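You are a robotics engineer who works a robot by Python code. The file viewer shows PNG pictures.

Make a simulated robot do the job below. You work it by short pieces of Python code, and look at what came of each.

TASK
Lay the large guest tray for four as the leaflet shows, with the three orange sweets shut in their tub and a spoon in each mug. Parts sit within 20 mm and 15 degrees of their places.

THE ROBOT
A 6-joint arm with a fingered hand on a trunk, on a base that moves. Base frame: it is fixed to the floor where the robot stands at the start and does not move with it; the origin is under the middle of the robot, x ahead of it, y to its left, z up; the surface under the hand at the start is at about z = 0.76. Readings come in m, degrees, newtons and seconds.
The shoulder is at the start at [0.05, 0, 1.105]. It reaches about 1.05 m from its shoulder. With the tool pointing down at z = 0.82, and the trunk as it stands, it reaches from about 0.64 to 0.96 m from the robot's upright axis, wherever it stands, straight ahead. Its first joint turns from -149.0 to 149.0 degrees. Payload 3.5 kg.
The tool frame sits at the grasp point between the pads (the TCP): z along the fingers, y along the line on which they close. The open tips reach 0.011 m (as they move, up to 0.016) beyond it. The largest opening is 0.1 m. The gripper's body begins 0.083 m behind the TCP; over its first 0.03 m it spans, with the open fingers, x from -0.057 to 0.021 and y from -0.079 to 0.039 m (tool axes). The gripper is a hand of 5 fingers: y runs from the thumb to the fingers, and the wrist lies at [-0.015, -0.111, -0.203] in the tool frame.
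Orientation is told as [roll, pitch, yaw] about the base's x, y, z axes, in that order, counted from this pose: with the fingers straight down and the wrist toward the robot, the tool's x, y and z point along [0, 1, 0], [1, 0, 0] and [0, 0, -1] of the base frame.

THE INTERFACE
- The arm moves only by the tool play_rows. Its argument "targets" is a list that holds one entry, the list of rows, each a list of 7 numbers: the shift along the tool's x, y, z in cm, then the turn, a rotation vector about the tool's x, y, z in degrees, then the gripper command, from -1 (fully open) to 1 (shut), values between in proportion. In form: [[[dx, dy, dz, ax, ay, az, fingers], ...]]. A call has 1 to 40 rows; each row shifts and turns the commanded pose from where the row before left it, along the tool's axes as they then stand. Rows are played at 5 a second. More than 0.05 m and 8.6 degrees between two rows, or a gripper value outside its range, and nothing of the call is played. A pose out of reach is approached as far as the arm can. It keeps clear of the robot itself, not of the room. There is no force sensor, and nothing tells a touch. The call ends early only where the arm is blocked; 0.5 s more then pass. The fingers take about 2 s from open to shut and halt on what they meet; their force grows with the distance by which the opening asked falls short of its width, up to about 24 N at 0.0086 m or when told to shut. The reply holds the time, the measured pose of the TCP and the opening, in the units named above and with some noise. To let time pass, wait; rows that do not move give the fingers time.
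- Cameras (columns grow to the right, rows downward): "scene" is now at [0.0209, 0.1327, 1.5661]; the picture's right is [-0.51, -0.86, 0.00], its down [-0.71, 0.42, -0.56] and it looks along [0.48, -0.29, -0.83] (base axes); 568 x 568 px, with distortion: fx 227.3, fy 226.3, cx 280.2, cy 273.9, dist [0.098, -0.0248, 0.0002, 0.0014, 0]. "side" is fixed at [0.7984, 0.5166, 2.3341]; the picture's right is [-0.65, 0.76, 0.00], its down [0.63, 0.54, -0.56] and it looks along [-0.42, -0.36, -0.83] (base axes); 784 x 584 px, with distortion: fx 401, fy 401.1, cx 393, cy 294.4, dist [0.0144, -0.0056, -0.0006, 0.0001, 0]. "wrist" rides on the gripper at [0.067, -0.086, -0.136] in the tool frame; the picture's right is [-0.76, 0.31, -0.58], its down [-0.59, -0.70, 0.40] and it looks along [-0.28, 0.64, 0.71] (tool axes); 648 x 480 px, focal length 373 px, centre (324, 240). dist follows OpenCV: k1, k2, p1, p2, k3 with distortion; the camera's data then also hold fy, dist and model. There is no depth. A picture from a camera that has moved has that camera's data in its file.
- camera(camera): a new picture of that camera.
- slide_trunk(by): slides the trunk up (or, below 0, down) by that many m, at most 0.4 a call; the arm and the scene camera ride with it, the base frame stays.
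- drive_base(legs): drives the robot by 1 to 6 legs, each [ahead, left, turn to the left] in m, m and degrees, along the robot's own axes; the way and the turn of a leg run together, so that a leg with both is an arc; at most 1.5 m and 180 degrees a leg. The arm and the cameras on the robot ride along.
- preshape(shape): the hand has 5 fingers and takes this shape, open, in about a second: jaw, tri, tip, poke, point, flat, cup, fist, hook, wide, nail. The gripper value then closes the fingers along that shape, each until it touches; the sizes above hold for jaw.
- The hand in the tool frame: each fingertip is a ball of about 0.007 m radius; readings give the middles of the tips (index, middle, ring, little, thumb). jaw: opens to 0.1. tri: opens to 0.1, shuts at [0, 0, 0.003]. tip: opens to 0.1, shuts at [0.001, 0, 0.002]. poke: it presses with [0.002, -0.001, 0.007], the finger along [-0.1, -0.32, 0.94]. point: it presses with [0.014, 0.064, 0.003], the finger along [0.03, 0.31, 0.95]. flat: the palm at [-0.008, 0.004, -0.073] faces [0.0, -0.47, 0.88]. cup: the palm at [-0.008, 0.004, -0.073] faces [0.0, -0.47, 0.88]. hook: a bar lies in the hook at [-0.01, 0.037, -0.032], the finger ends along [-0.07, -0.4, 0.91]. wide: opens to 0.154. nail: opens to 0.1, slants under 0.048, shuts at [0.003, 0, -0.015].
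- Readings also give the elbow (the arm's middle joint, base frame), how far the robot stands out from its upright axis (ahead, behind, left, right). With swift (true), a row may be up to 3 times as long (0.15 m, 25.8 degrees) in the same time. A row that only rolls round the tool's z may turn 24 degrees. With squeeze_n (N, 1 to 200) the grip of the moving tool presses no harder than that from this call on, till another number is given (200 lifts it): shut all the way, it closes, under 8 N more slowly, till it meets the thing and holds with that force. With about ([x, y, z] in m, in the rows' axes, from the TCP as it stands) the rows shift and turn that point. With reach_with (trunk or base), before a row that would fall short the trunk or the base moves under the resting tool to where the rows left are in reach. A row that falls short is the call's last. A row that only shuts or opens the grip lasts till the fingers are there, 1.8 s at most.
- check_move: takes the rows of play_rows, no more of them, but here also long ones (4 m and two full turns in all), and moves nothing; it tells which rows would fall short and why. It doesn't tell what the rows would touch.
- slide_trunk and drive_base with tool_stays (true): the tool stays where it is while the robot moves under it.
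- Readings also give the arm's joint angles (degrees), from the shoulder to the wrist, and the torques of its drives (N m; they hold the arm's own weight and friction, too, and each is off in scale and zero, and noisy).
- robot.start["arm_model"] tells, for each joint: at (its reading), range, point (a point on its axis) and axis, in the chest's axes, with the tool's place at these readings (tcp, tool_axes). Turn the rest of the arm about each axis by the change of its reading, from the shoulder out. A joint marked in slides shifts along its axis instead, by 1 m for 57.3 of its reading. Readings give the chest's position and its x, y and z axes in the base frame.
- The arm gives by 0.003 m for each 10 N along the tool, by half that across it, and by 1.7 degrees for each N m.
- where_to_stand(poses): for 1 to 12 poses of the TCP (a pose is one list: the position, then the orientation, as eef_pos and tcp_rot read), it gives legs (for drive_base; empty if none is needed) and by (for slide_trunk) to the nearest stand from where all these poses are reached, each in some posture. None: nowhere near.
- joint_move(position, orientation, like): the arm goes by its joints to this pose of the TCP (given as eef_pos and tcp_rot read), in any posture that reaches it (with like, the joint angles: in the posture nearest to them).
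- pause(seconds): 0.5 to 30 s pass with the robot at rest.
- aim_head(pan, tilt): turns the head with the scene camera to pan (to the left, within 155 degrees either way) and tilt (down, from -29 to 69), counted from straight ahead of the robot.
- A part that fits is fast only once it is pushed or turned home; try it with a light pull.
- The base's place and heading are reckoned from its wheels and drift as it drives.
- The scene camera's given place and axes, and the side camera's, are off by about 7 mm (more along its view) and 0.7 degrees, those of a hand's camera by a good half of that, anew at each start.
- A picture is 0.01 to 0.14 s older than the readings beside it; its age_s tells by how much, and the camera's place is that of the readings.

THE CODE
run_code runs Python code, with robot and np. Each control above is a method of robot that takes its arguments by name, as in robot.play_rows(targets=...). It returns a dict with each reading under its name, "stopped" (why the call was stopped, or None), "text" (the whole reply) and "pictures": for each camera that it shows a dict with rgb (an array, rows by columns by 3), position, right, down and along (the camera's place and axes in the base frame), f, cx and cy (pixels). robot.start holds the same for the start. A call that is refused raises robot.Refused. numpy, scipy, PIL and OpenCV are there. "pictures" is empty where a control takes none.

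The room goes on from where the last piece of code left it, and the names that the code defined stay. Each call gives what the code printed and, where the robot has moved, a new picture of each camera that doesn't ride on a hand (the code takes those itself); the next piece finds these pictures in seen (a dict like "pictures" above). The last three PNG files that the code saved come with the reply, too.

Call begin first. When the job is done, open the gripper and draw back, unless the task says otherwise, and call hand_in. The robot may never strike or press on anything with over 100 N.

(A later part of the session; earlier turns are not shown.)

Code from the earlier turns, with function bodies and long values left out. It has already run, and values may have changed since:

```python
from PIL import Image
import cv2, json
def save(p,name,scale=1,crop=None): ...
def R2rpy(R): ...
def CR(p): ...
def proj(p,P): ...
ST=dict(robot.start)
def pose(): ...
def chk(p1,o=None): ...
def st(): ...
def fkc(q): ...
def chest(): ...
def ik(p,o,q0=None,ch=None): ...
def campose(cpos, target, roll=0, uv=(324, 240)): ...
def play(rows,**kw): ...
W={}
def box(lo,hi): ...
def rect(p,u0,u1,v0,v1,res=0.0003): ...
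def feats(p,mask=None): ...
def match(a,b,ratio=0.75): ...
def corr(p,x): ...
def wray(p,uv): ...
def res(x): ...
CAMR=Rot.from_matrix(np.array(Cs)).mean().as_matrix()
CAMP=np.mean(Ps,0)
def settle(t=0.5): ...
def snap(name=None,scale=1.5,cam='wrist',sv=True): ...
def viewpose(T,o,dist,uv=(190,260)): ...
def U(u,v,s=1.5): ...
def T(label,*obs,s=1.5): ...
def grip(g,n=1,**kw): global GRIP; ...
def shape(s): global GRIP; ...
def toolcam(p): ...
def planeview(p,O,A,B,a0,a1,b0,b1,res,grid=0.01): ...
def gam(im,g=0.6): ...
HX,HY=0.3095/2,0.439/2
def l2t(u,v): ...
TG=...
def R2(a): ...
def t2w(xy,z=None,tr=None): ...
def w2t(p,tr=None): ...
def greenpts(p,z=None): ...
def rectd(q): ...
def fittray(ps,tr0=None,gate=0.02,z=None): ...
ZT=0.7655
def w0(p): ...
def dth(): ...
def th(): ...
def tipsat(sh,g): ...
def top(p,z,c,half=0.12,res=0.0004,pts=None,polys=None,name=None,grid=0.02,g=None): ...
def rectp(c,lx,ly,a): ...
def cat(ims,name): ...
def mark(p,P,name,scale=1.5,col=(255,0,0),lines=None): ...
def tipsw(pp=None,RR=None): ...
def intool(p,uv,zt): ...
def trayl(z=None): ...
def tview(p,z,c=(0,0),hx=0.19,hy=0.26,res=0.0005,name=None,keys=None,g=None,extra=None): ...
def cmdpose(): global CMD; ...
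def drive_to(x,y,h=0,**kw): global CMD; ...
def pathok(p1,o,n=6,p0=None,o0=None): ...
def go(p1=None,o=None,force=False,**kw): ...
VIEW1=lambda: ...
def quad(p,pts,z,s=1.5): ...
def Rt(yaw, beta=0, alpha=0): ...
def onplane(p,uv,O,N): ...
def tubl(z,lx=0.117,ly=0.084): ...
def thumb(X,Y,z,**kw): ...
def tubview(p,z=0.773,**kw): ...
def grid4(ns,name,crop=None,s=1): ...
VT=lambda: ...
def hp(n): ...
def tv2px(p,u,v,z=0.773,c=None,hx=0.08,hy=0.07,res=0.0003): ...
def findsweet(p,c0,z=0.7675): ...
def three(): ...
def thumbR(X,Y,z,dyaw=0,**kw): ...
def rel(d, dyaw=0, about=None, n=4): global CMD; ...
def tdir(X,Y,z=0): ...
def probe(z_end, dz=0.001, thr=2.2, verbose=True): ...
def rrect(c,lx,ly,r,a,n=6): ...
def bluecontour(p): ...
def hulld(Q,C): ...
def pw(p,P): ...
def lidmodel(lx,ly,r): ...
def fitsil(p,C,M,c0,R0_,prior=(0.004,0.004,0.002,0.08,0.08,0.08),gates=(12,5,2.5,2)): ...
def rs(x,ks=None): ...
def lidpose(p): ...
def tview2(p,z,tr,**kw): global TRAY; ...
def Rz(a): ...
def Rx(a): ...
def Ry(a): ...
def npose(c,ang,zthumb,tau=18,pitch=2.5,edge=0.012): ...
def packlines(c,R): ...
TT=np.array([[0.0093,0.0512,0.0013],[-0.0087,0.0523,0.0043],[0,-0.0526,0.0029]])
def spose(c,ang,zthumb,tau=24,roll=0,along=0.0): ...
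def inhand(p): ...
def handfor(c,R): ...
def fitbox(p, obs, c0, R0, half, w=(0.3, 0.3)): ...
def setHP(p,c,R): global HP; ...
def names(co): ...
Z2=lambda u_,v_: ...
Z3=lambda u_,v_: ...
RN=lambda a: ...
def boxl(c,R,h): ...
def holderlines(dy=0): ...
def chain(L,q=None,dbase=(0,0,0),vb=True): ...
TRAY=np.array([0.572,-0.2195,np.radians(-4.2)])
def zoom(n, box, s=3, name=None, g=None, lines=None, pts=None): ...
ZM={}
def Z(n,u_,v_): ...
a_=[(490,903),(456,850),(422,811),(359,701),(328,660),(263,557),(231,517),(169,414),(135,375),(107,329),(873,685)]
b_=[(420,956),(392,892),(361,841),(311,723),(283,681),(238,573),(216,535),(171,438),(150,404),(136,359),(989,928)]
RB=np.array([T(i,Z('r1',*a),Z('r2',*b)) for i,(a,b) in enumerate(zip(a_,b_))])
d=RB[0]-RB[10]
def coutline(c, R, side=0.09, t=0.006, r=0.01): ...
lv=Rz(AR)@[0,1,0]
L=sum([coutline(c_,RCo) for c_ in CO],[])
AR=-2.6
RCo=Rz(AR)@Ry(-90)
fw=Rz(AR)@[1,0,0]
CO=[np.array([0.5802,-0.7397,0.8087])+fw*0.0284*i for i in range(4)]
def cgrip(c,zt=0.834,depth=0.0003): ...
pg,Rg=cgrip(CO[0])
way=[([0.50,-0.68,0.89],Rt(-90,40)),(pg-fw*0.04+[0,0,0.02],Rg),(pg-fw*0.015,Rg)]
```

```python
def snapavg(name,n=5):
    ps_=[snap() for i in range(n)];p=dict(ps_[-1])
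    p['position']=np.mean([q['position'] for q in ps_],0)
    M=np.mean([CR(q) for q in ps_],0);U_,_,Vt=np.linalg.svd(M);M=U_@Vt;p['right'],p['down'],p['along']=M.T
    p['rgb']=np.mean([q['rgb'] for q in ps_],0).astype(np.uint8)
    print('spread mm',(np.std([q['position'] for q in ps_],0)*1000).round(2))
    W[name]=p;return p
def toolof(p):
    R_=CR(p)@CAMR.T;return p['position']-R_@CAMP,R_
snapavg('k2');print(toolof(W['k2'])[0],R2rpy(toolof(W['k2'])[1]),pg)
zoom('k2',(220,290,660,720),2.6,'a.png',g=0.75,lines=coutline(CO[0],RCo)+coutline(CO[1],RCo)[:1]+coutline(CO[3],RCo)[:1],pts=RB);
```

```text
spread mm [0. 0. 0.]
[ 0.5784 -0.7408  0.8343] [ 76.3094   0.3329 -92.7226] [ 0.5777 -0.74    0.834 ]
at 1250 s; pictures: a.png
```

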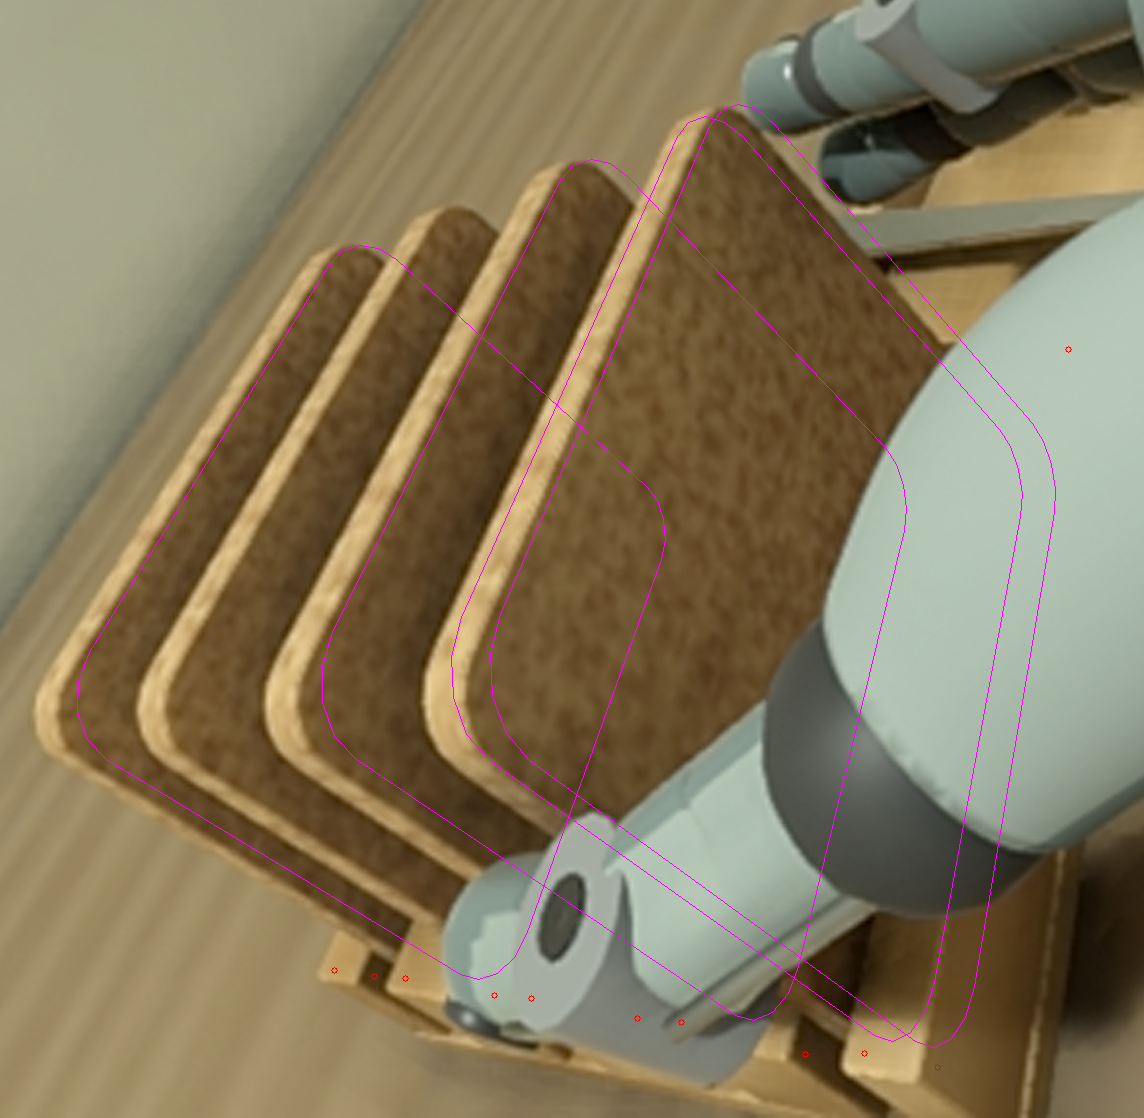

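```python
from scipy.ndimage import map_coordinates,gaussian_filter
from scipy.optimize import minimize
def pj(p,P):
    c=(P-p['position'])@CR(p);return np.c_[c[:,0]/c[:,2]*373+324,c[:,1]/c[:,2]*373+240]
def edgefit(p,curves,rng=0.006,stp=0.001,sig=0.9,ch=None,show=True):
    I=p['rgb'].astype(float);I=np.log(I.mean(2)+20) if ch is None else ch
    gx=gaussian_filter(I,sig,order=(0,1));gy=gaussian_filter(I,sig,order=(1,0))
    P=np.vstack([c for c,s in curves]);Tn=np.vstack([np.gradient(c,axis=0) for c,s in curves]);sg=np.concatenate([np.full(len(c),s) for c,s in curves])
    t=pj(p,P+Tn*0.01)-pj(p,P);t/=np.linalg.norm(t,axis=1)[:,None];nr=np.c_[t[:,1],-t[:,0]]
    def sc(d):
        uv=pj(p,P+d);g=map_coordinates(gx,uv.T[::-1],order=1)*nr[:,0]+map_coordinates(gy,uv.T[::-1],order=1)*nr[:,1]
        return np.mean(np.where(sg==0,np.abs(g),g*sg))
    a=np.arange(-rng,rng+1e-9,stp);G3=np.array(np.meshgrid(a,a,a)).reshape(3,-1).T
    s=np.array([sc(d) for d in G3]);d=G3[s.argmax()]
    r=minimize(lambda x:-sc(x/1000),d*1000,method='Nelder-Mead',options=dict(initial_simplex=d*1000+np.r_[np.zeros((1,3)),np.eye(3)*0.6]))
    if show: print('edge fit mm',r.x.round(1),'score',round(-r.fun,3))
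    return r.x/1000
def cedge(c,z,a0=0,a1=1):
    h=0.035;r=0.01
    P=[[0.045,y] for y in np.linspace(-h,h,25)]+[[h+r*np.cos(a),h+r*np.sin(a)] for a in np.linspace(0,np.pi/2,8)[1:]]+[[x,0.045] for x in np.linspace(h,0.022,6)[1:]]
    if z>0: P=[[x,-0.045] for x in np.linspace(0.025,h,5)]+[[h+r*np.cos(a),-h+r*np.sin(a)] for a in np.linspace(-np.pi/2,0,6)[1:-1]]+P
    P=np.array(P);return c+np.c_[P,np.full(len(P),z)]@RCo.T
cur=[(cedge(c_,z),0) for c_ in CO for z in (0.003,-0.003)]
d=edgefit(W['k2'],cur)
zoom('k2',(220,290,660,720),2.6,'a.png',g=0.75,lines=coutline(CO[0]+d,RCo)+coutline(CO[1]+d,RCo)[:1]+coutline(CO[3]+d,RCo)[:1],pts=np.vstack([RB+d,tipsw(*toolof(W['k2']))]));
for n in ['r1','r2','r3']: edgefit(W[n],cur)
```

```text
edge fit mm [1.3 2.  0.6] score 0.236
edge fit mm [ 0.3 -0.6 -1.2] score 0.231
edge fit mm [ 0.8 -0.3 -0.8] score 0.244
edge fit mm [-0.2  0.7 -0.6] score 0.2
at 1250 s; pictures: a.png
```

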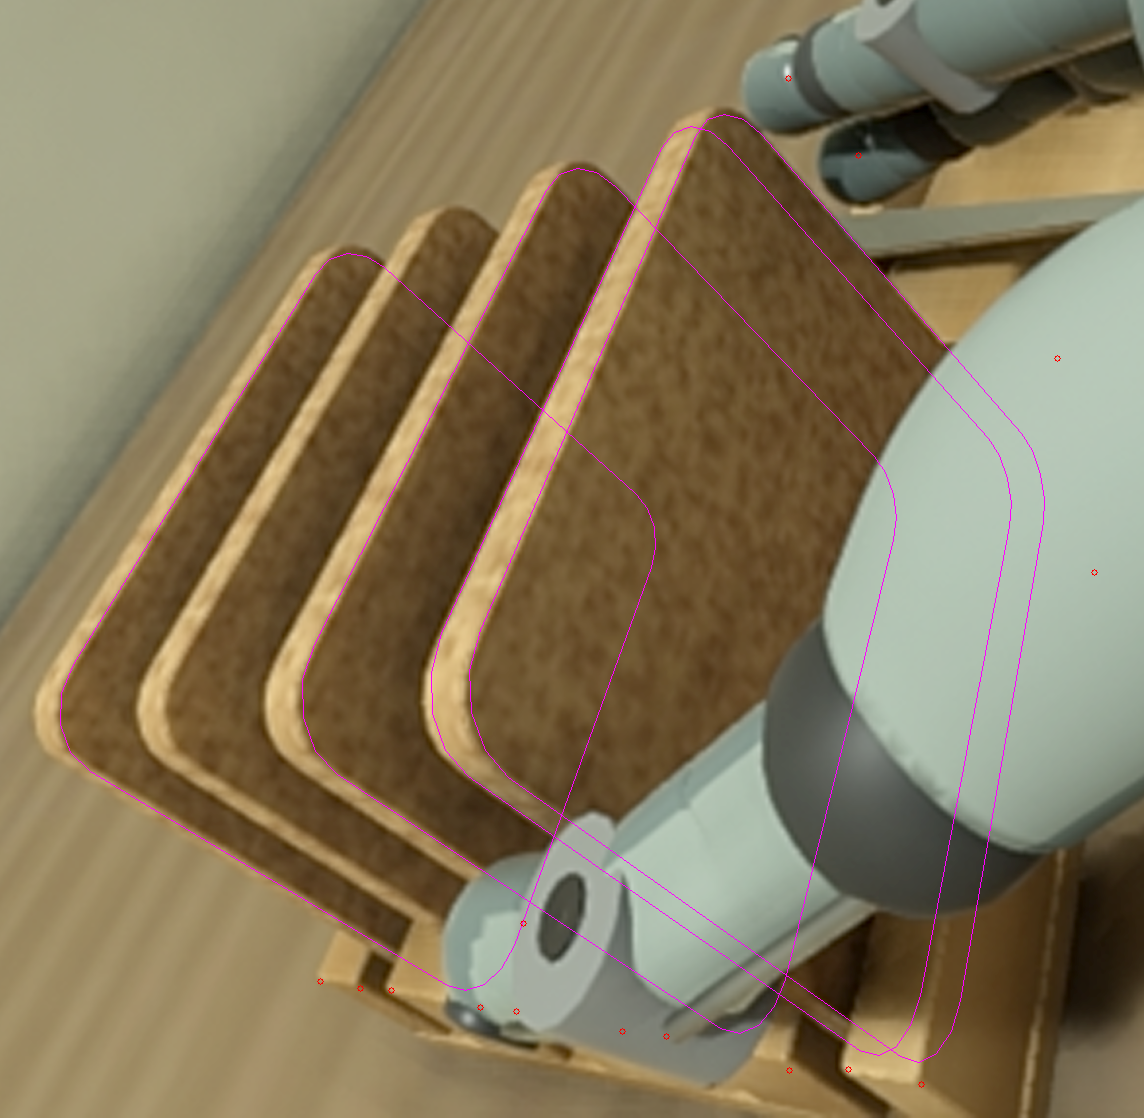

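```python
def calign(i,name):
    p=snap(name,sv=False);cur=[(cedge(c_,z),0) for c_ in CO[i:] for z in (0.003,-0.003)]
    d=edgefit(p,cur,rng=0.005);tp,tR=toolof(p);want=cgrip(CO[i]+d)[0];want[2]=0.834+0*d[2]
    print('move mm',((want-tp)*1000).round(1));return d,want-tp
d,mv=calign(0,'k3');rel(mv,n=2)
d,mv=calign(0,'k4');tp,tR=toolof(W['k4']);HP=(tR.T@(CO[0]+d-tp),tR.T@RCo)
grip(-0.6,n=3,squeeze_n=6);st();print(((np.array(ST['fingertips'])-HP[0])@HP[1]).round(4));snap('k5',sv=False)
rel([0,0,0.008],n=4);snap('k6',sv=False);st()
for n,f in [('k5','a.png'),('k6','b.png')]:
    W['tmp']=toolcam(W[n]);zoom('tmp',(220,290,660,720),2,f,g=0.75,lines=coutline(*HP))
```

```text
edge fit mm [1.3 2.  0.6] score 0.236
move mm [ 0.6  2.7 -0.3]
edge fit mm [ 1.6  2.4 -0.3] score 0.235
move mm [1.  0.4 0.5]
t 1253.7 pos [0.5786, -0.739, 0.8351] rot [76.2, 0.3, -92.7] open 0.0893 q [48.6, 99.1, 0.0, 14.2, 22.1, -21.8, 59.6] base [-0.1418, -0.0727, -0.3] trunk [-0.25, 0.46]
[[ 0.0339 -0.0535  0.0006]
 [ 0.0147 -0.0497  0.0019]
 [ 0.016   0.0197  0.0603]
 [ 0.0093  0.0162  0.0716]
 [ 0.0242  0.05    0.0007]]
t 1255.5 pos [0.5787, -0.7379, 0.841] rot [76.2, 0.3, -92.7] open 0.0893 q [48.6, 99.7, 0.0, 14.2, 21.6, -22.4, 60.1] base [-0.1418, -0.0727, -0.3] trunk [-0.25, 0.46]
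at 1256 s; pictures: scene, side, a.png, b.png
```

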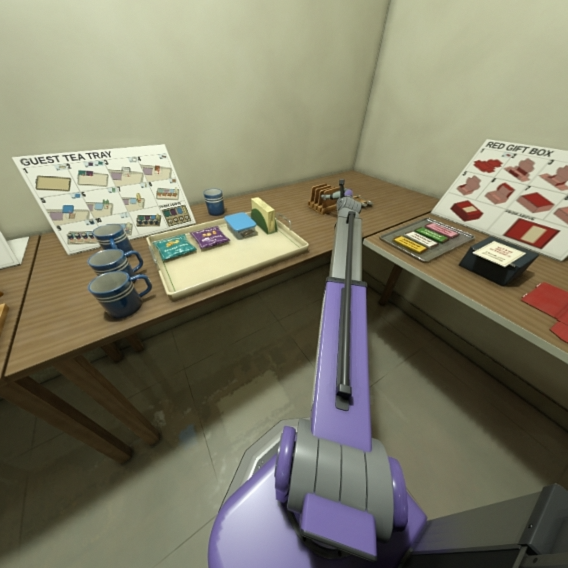

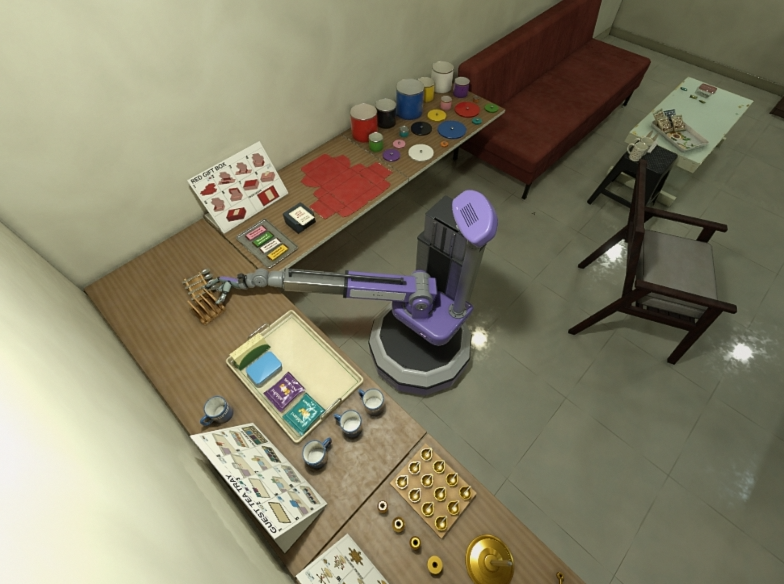

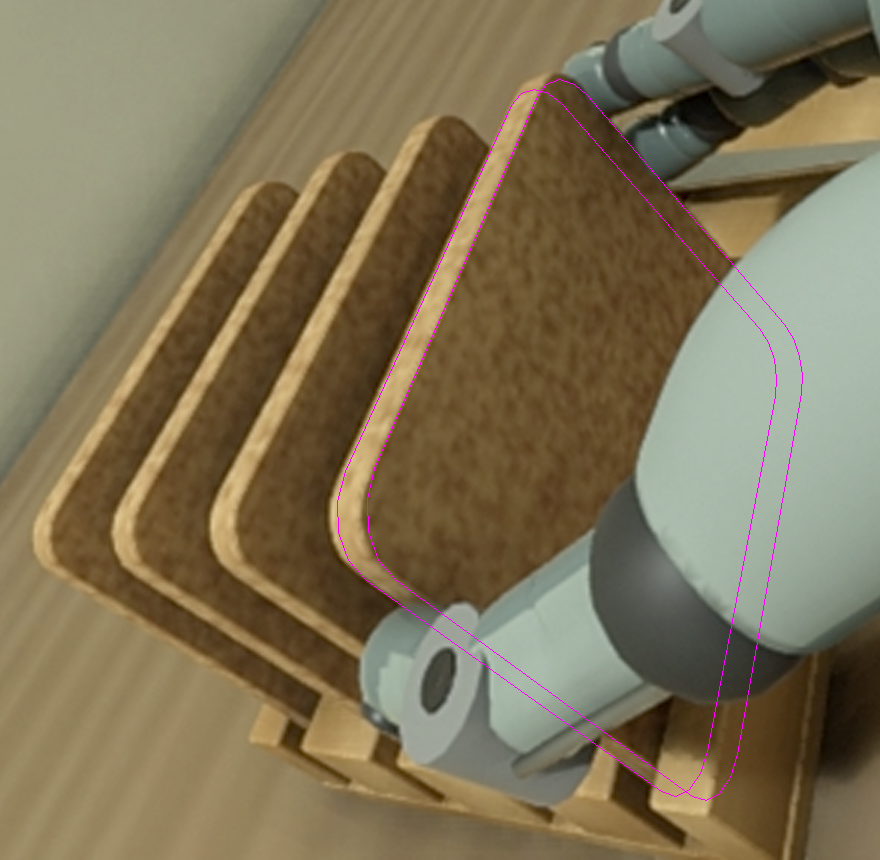

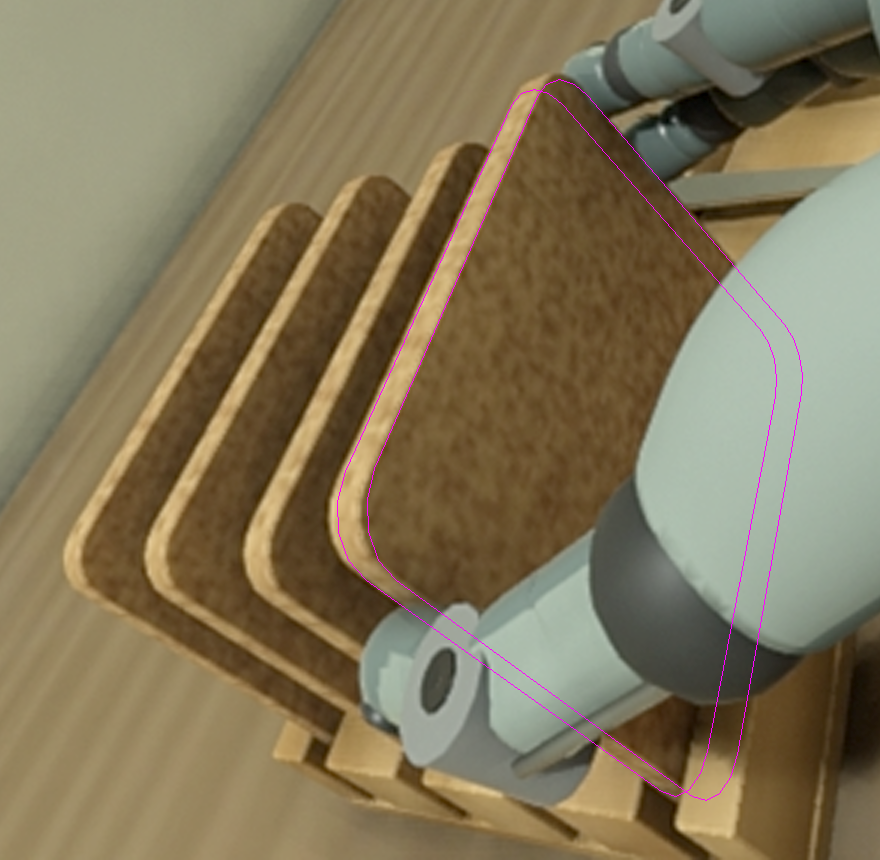

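```python
rel([0,0,0.024],n=8);snap('k7',sv=False);robot.pause(seconds=1);settle();snap('k8',sv=False)
def diffim(a,b,box=(230,200,420,440)):
    return np.abs(W[a]['rgb'].astype(int)-W[b]['rgb'])[box[1]:box[3],box[0]:box[2]].mean()
print(diffim('k7','k8'),ST['opening']);assert ST['opening']>0.086
def ccarry(key,hover=0.02):
    p,R_=cmdpose();Rc=Rz(th()+90);c=t2w(TG[key],ZT+0.003)
    ph,Rh=handfor(c+[0,0,hover],Rc)
    way=[(p-fw*0.04+[0,0,0.03],R_),([0.50,-0.66,0.92],Rt(-80,45)),([0.47,-0.52,0.93],Rt(-30,0)),(np.r_[ph[0]-0.02,ph[1],0.92],Rh),(np.r_[ph[0]-0.005,ph[1],0.85],Rh),(ph,Rh)]
    assert chain([pose()]+way,vb=False)<0.1
    for p,R_ in way: go(p,R_,step=0.02,astep=5,quiet=True)
    st();return c,Rc
c_,Rc_=ccarry('c1',0.025)
snap('k9',sv=False)
mark(W['k9'],None,'a.png',lines=coutline(c_,Rc_)[1:]+[np.array([t2w(q,ZT) for q in rectp((0,0),2*HX,2*HY,0)])][:0])
W['tmp']=toolcam(W['k9']);zoom('tmp',(220,290,660,720),2,'b.png',g=0.75,lines=coutline(*HP));
```

```text
4.346271929824561 0.0879
t 1277.2 pos [0.512, -0.02, 0.7979] rot [-14.0, -0.3, -4.4] open 0.0871 q [-11.4, 115.7, 0.0, 4.5, -20.7, -81.7, 7.7] base [-0.1418, -0.0727, -0.3] trunk [-0.25, 0.46]
at 1277 s; pictures: scene, side, a.png, b.png
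```

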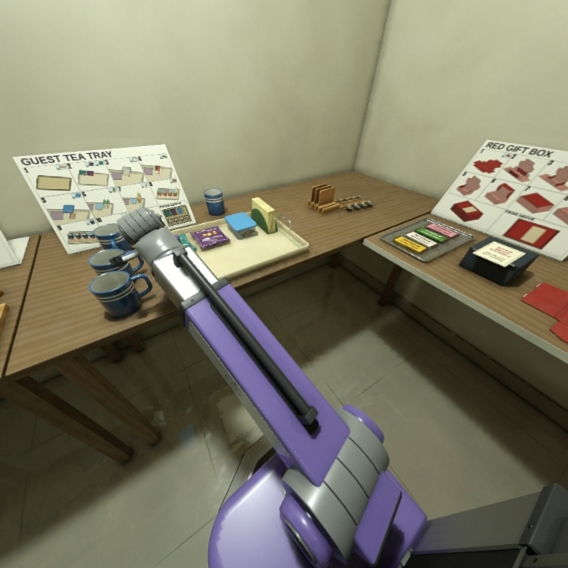

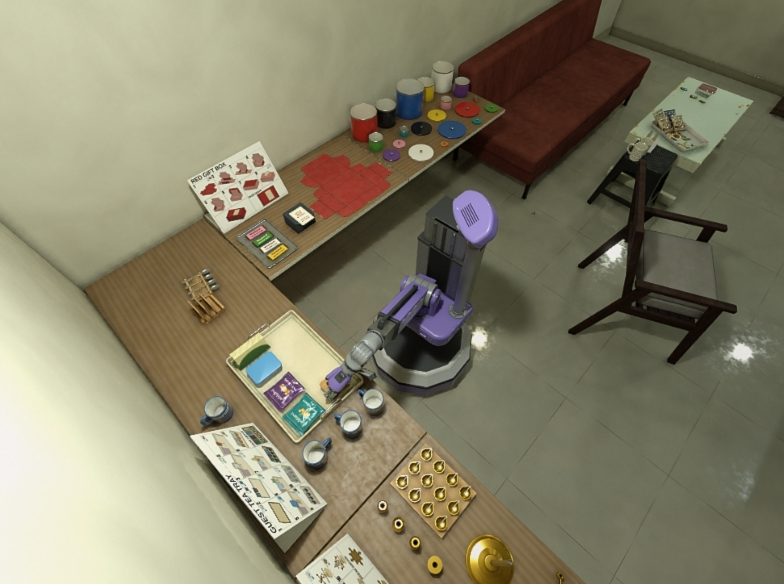

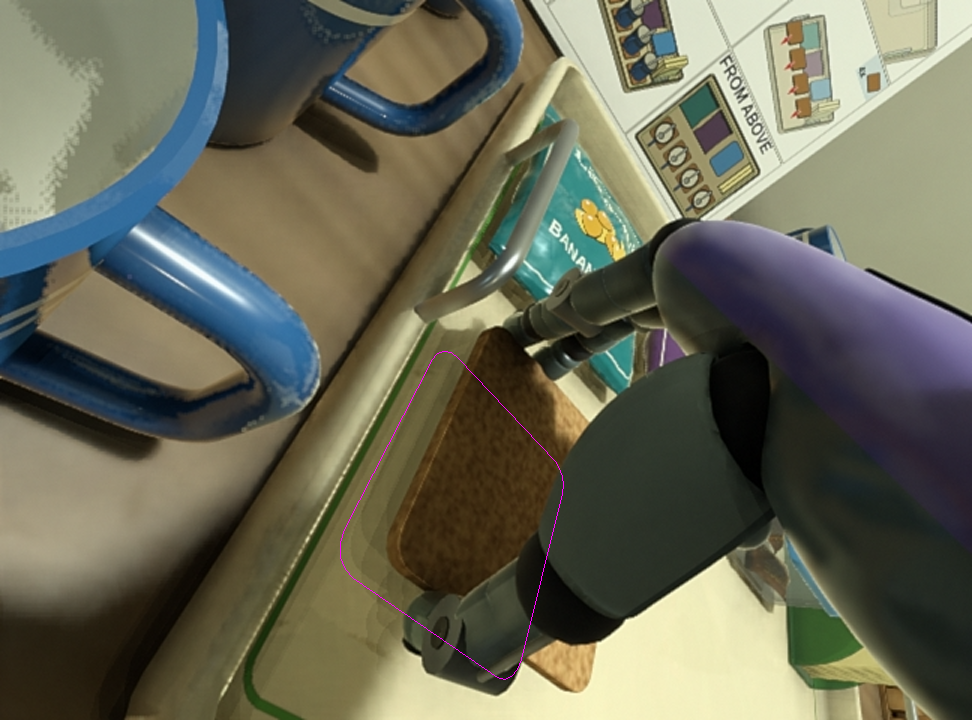

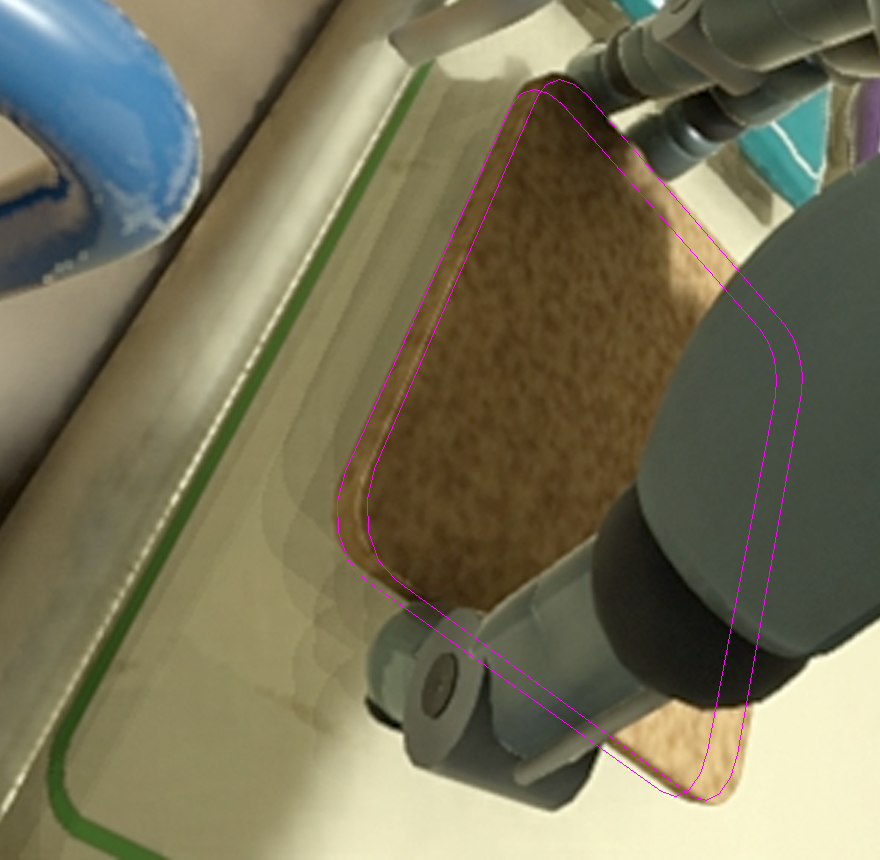

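```python
tr=fittray(W['k9'],gate=0.01)
def cdrop(key,tr=None,dz=0.0062):
    global TRAY
    t=TRAY
    if tr is not None: TRAY=np.r_[tr[:2],t[2]] if abs(tr[2]-t[2])>0.015 else tr
    c=t2w(TG[key],ZT+0.003);Rc=Rz(th()+90);TRAY=t
    go(*handfor(c+[0,0,dz+0.004],Rc),step=0.006,quiet=True)
    z0=cmdpose()[0][2];zt=tipsw()[[0,1,4],2];print('tips z',zt)
    probe(z0-0.0045,0.001,thr=1.5);print('tips z',tipsw()[[0,1,4],2])
    return c,Rc
c_,Rc_=cdrop('c1',tr)
snap('k10',sv=False);mark(W['k10'],None,'a.png',lines=coutline(c_,Rc_)[1:])
```

```text
tray [ 0.5721 -0.218 ] -4.16 n back/front/left/right 0 12 1214 2 rms 0.71
tips z [0.7791 0.7804 0.7785]
0.7811 0.7802 13.7 | 0.7801 0.7805 13.47 | 0.7791 0.7795 13.72 | 0.7781 0.7778 12.17 | 
tips z [0.7742 0.7761 0.7746]
at 1283 s; pictures: scene, side, a.png
```

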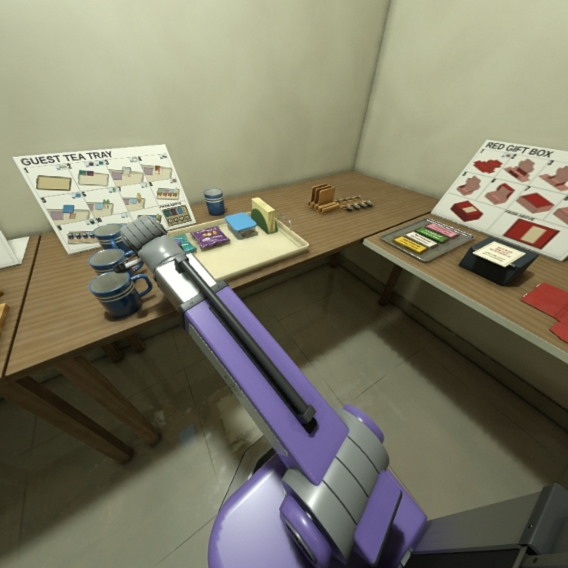

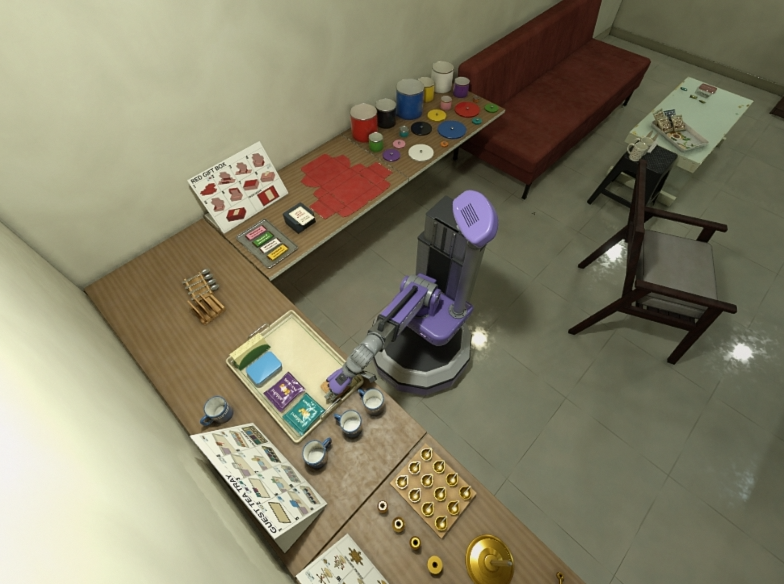

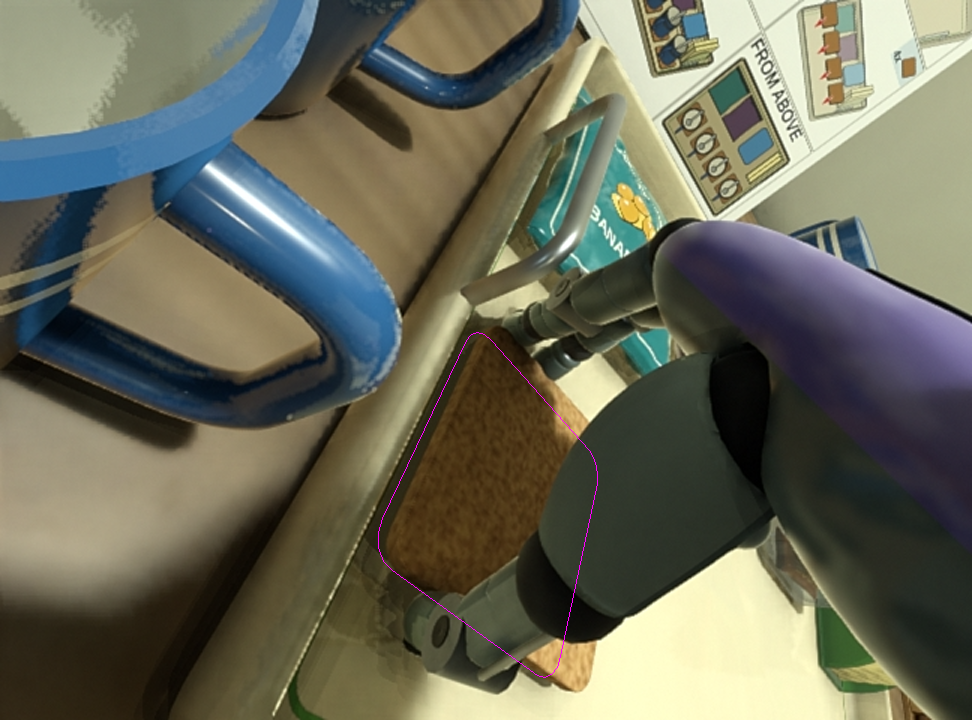

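```python
def crelease(name,keys):
    rel([0,0,0.001],n=1);grip(-1,n=3,squeeze_n=200);p,R_=cmdpose()
    go(p+[0,-0.003,0.03],R_,step=0.008,quiet=True);go(p+[-0.01,-0.005,0.12],R_,quiet=True)
crelease('k11',['c1'])
go([0.44,-0.12,0.90],[0,15,-35]);snap('k11');tr=fittray(W['k11'],gate=0.01)
tview(W['k11'],ZT+0.006,c=(-0.06,0.1),hx=0.12,hy=0.15,res=0.0004,keys=['c1','c2'],name='v.png',extra=[rectp((0,0),2*HX,2*HY,0)]);
```

```text
t 1291.8 pos [ 0.4397 -0.1196  0.9005] err [-0.3  0.4  0.5] 0.4 rot [0.0, 15.4, -35.1] open 0.0999 q [3.0, 127.7, 0.0, 7.2, -11.8, -108.7, 26.4]
tray [ 0.5708 -0.2189] -4.16 n back/front/left/right 58 1104 1002 5 rms 0.72
at 1292 s; pictures: scene, side, k11.png, v.png
```

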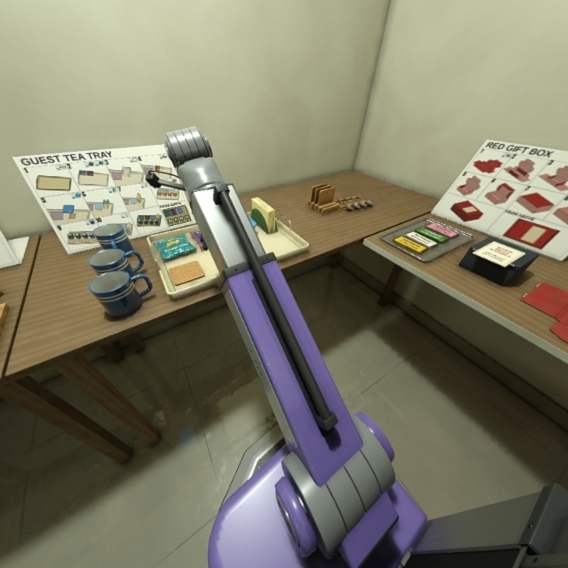

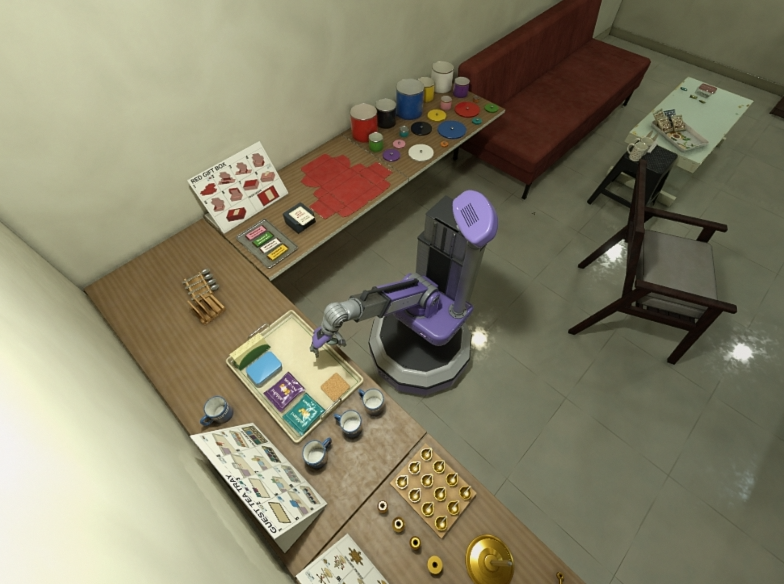

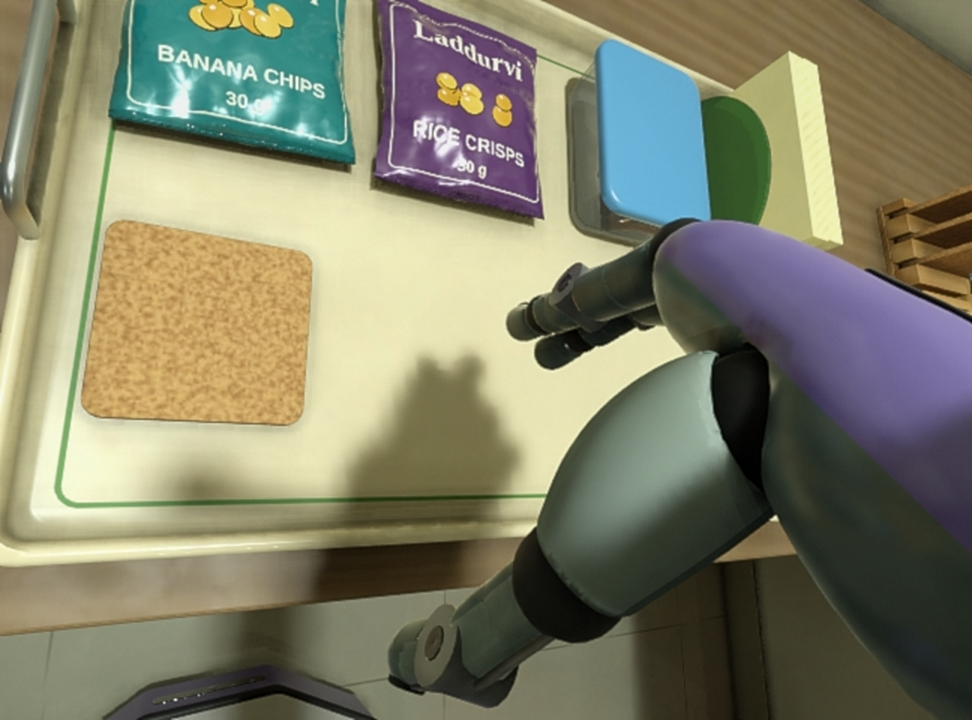

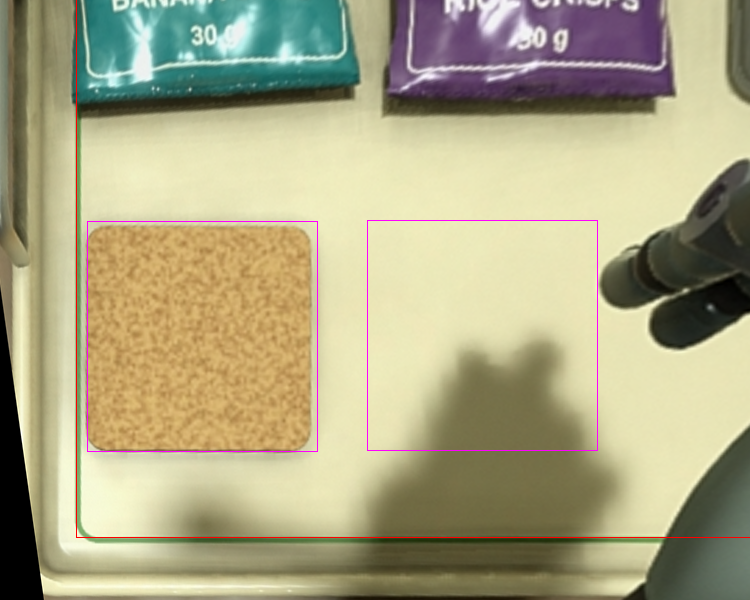

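```python
TRAY=np.array([0.5715,-0.219,np.radians(-4.17)])
def cpick(i):
    global HP
    pg,Rg=cgrip(CO[i]+[0.001,0.002,0])
    way=[([0.47,-0.52,0.93],Rt(-40,5)),([0.50,-0.67,0.91],Rt(-85,45)),(pg-fw*0.045+[0,0,0.025],Rg),(pg-fw*0.015+[0,0,0.004],Rg)]
    assert chain([pose()]+way+[(pg,Rg)],vb=False)<0.1
    for p,R_ in way: go(p,R_,quiet=True)
    t0=ST['joint torques'];go(pg,Rg,step=0.004);print(t0,ST['joint torques'])
    d,mv=calign(i,'k3');assert np.abs(mv).max()<0.004
    if np.abs(mv).max()>0.0008: rel(mv,n=2);d,mv=calign(i,'k4');n='k4'
    else: n='k3'
    tp,tR=toolof(W[n]);HP=(tR.T@(CO[i]+d-tp),tR.T@RCo)
    grip(-0.6,n=3,squeeze_n=6);st();print(((np.array(ST['fingertips'])-HP[0])@HP[1]).round(4)[[0,1,4]]);snap('k5',sv=False)
    assert ST['opening']>0.086
    rel([0,0,0.008],n=4);snap('k6',sv=False);assert ST['opening']>0.085
    rel([0,0,0.024],n=8);snap('k7',sv=False);st()
    ims=[]
    for n in ['k5','k7']:
        W['tmp']=toolcam(W[n]);ims.append(zoom('tmp',(220,290,660,720),1.5,None,g=0.75,lines=coutline(*HP)))
    Image.fromarray(np.hstack(ims)).save('a.png')
cpick(1)
```

```text
t 1296.2 pos [ 0.4692 -0.5211  0.9273] err [-0.8 -1.1 -2.7] 0.5 rot [4.9, 0.3, -40.4] open 0.0999 q [40.9, 121.8, 0.0, 13.2, 4.3, -85.0, 2.0]
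t 1300.7 pos [ 0.5594 -0.7383  0.8577] err [-2.7 -1.  -1.3] 0.4 rot [76.1, 0.0, -93.0] open 0.0999 q [49.6, 101.1, 0.0, 13.8, 22.0, -23.9, 59.6]
t 1303.8 pos [ 0.6074 -0.7395  0.8329] err [ 0.3 -0.2 -1.1] 0.4 rot [76.1, 0.3, -92.4] open 0.0999 q [47.1, 98.8, 0.0, 15.3, 19.1, -21.1, 62.3]
[-0.53, 19.64, -0.08, 6.41, 0.22, 0.79, -0.07] [-0.42, 19.71, 0.14, 6.39, 0.19, 0.79, -0.03]
edge fit mm [0.3 1.8 1.1] score 0.221
move mm [0.5 1.  0.7]
edge fit mm [1.  2.8 0.8] score 0.225
move mm [-0.3 -0.5 -0.5]
t 1307.3 pos [0.6076, -0.7376, 0.8348] rot [76.1, 0.2, -92.4] open 0.0876 q [47.0, 98.9, 0.0, 15.3, 18.8, -21.2, 62.7] base [-0.1418, -0.0727, -0.3] trunk [-0.25, 0.46]
[[ 0.0334 -0.0515 -0.0014]
 [ 0.0147 -0.05    0.0009]
 [ 0.0243  0.0514 -0.0008]]
t 1311.3 pos [0.6075, -0.7379, 0.8664] rot [76.1, 0.3, -92.4] open 0.0879 q [47.0, 101.2, 0.0, 15.6, 17.1, -23.4, 64.6] base [-0.1418, -0.0727, -0.3] trunk [-0.25, 0.46]
at 1311 s; pictures: scene, side, a.png
```

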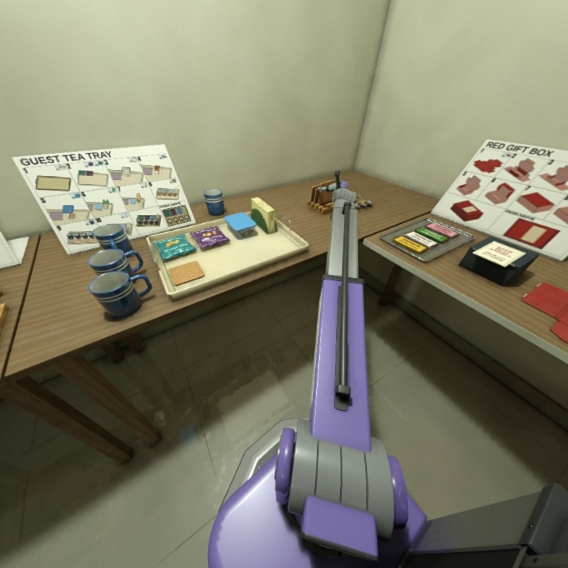

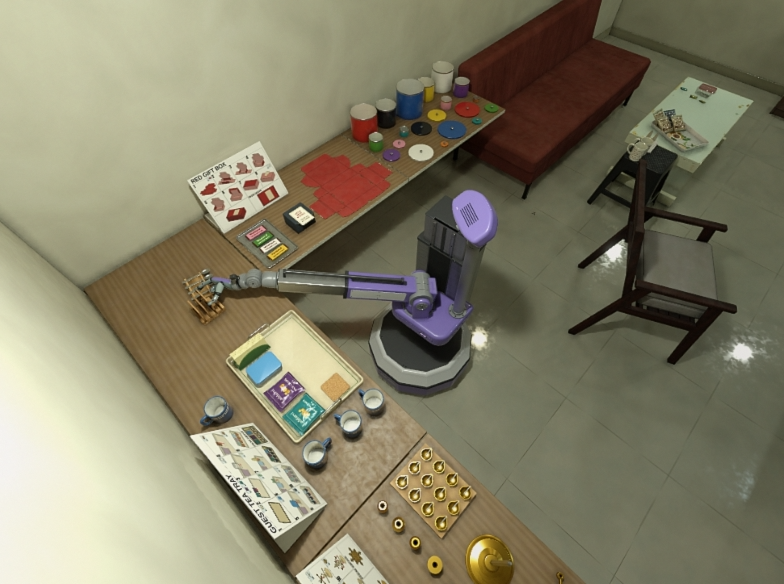

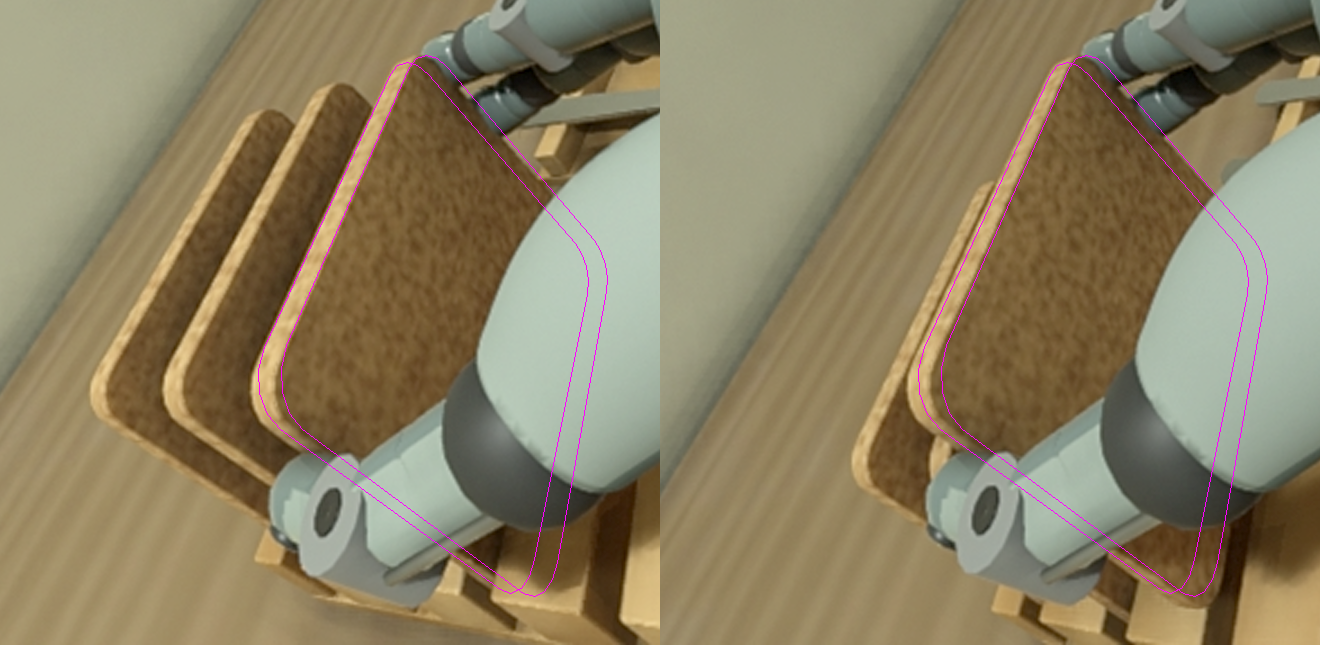

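```python
def cshow(name,c_,Rc_):
    snap(name,sv=False);W['tmp']=toolcam(W[name])
    a=zoom(name,(200,250,700,720),1.4,None,g=0.8,lines=coutline(c_,Rc_)[1:]);b=zoom('tmp',(200,250,700,720),1.4,None,g=0.8,lines=coutline(*HP))
    Image.fromarray(np.hstack([a,b])).save('a.png')
c_,Rc_=ccarry('c2',0.018);cshow('k9',c_,Rc_)
```

```text
t 1328.0 pos [ 0.5051 -0.1322  0.7864] err [ 1.7 -0.8 -2.3] 0.3 rot [-13.7, 0.1, -4.5] open 0.0882 q [1.5, 115.6, 0.0, 3.5, -13.0, -78.7, -3.5]
t 1328.0 pos [0.5051, -0.1322, 0.7864] rot [-13.7, 0.1, -4.5] open 0.0882 q [1.5, 115.6, 0.0, 3.5, -13.0, -78.7, -3.5] base [-0.1418, -0.0727, -0.3] trunk [-0.25, 0.46]
at 1328 s; pictures: scene, side, a.png
```

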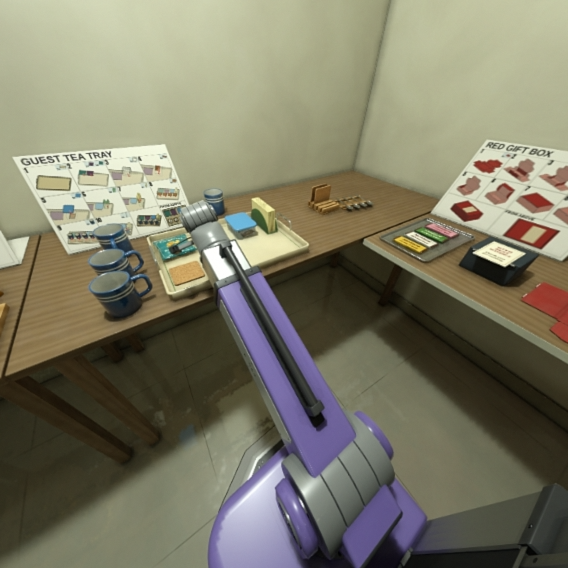

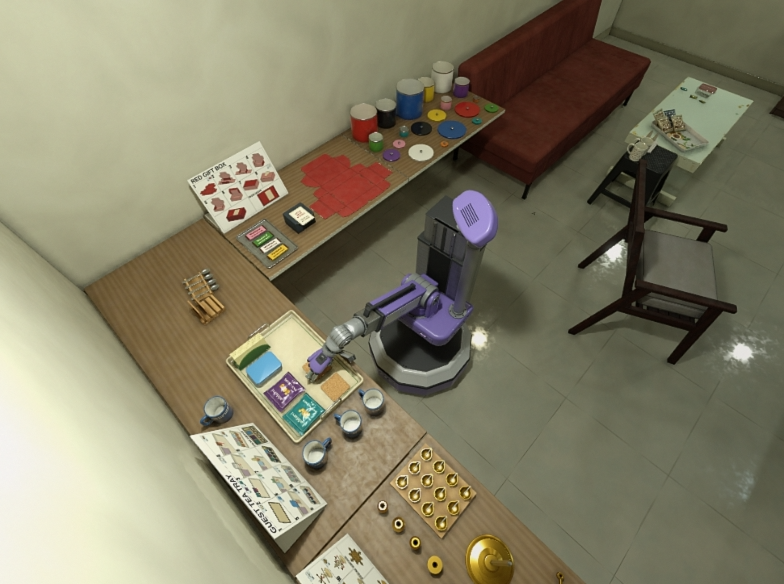

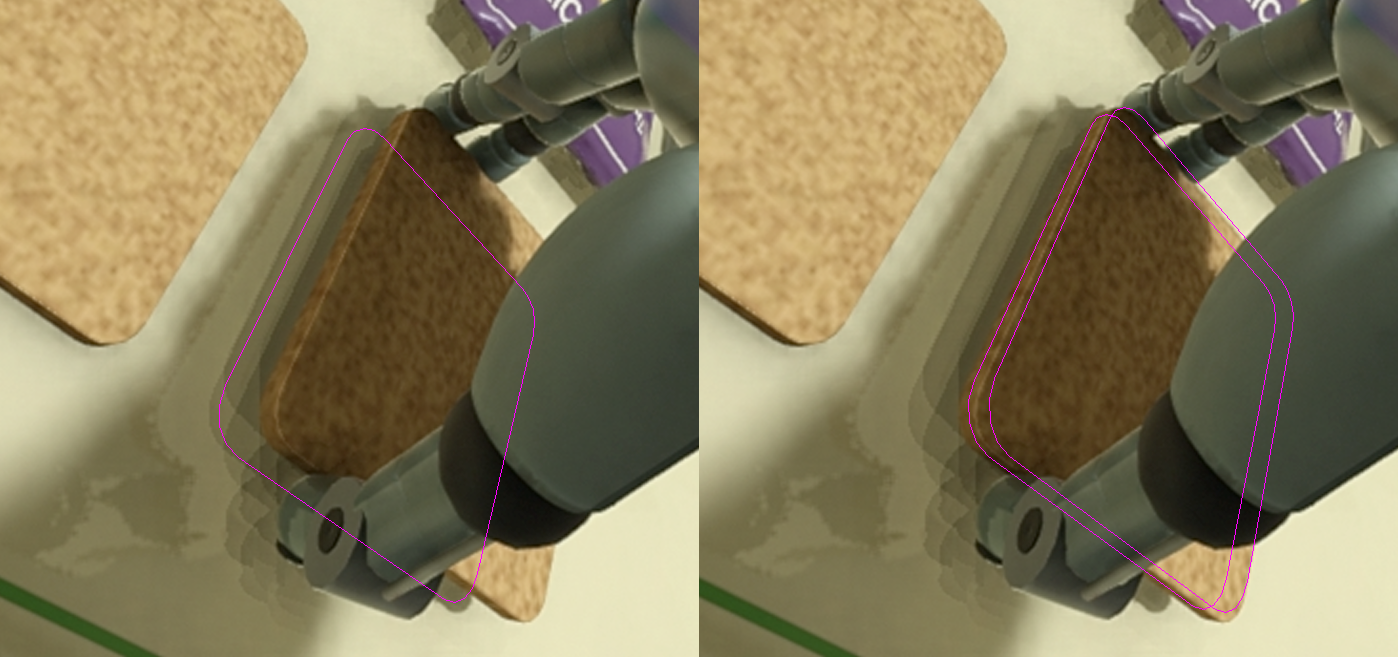

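```python
def cdrop(key):
    c=t2w(TG[key],ZT+0.003);Rc=Rz(th()+90);p,R_=handfor(c,Rc)
    p[2]=0.7785-(TT@R_.T)[:,2].min()
    go(p,R_,step=0.006,quiet=True)
    z0=cmdpose()[0][2];probe(z0-0.0035,0.001,thr=1.3);print('tips z',tipsw()[[0,1,4],2])
    crelease(None,None)
cdrop('c2')
go([0.44,-0.22,0.90],[0,15,-35]);snap('k11',sv=False);tr=fittray(W['k11'],gate=0.01)
tview(W['k11'],ZT+0.006,c=(-0.06,0.04),hx=0.12,hy=0.2,res=0.0005,keys=['c1','c2'],name='v.png',extra=[rectp((0,0),2*HX,2*HY,0)]);
cpick(2)
```

```text
0.7808 0.7813 13.12 | 0.7798 0.7801 13.21 | 0.7788 0.7785 13.37 | 0.7778 0.7768 13.55 | 
tips z [0.7731 0.7746 0.7738]
t 1341.8 pos [ 0.4398 -0.2199  0.8999] err [-0.2  0.1 -0.1] 0.5 rot [-0.3, 15.3, -34.8] open 0.0999 q [14.4, 126.9, 0.0, 7.9, -7.9, -106.2, 16.6]
tray [ 0.5719 -0.2188] -4.11 n back/front/left/right 86 1191 0 29 rms 0.74
t 1347.5 pos [ 0.5006 -0.6723  0.9119] err [ 0.6 -2.3  1.9] 0.2 rot [44.9, -0.1, -85.2] open 0.0999 q [49.1, 113.9, 0.0, 13.5, 7.0, -58.6, 51.1]
t 1353.3 pos [ 0.6345 -0.7395  0.8328] err [-0.9  1.1 -1.2] 0.3 rot [76.3, -0.1, -92.6] open 0.0999 q [45.5, 98.5, 0.0, 16.4, 14.9, -20.1, 66.5]
[-0.74, 20.25, -0.01, 6.53, 0.15, 0.79, -0.01] [-0.56, 20.6, 0.21, 5.77, 0.17, 0.84, -0.07]
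edge fit mm [0.5 1.4 0.5] score 0.198
move mm [-0.2 -0.3  1.1]
edge fit mm [-0.7  2.3  2.1] score 0.197
move mm [-1.1  0.5 -1.7]
t 1356.7 pos [0.6353, -0.7393, 0.8347] rot [76.3, -0.1, -92.6] open 0.0889 q [45.5, 98.6, 0.0, 16.5, 14.9, -20.2, 66.6] base [-0.1418, -0.0727, -0.3] trunk [-0.25, 0.46]
[[ 0.034  -0.0532 -0.0015]
 [ 0.0153 -0.0502 -0.0006]
 [ 0.0239  0.0501 -0.0014]]
t 1360.7 pos [0.6348, -0.7395, 0.8658] rot [76.3, -0.1, -92.6] open 0.0901 q [45.5, 100.9, 0.0, 16.7, 13.3, -22.4, 68.2] base [-0.1418, -0.0727, -0.3] trunk [-0.25, 0.46]
at 1361 s; pictures: scene, side, v.png, a.png
```

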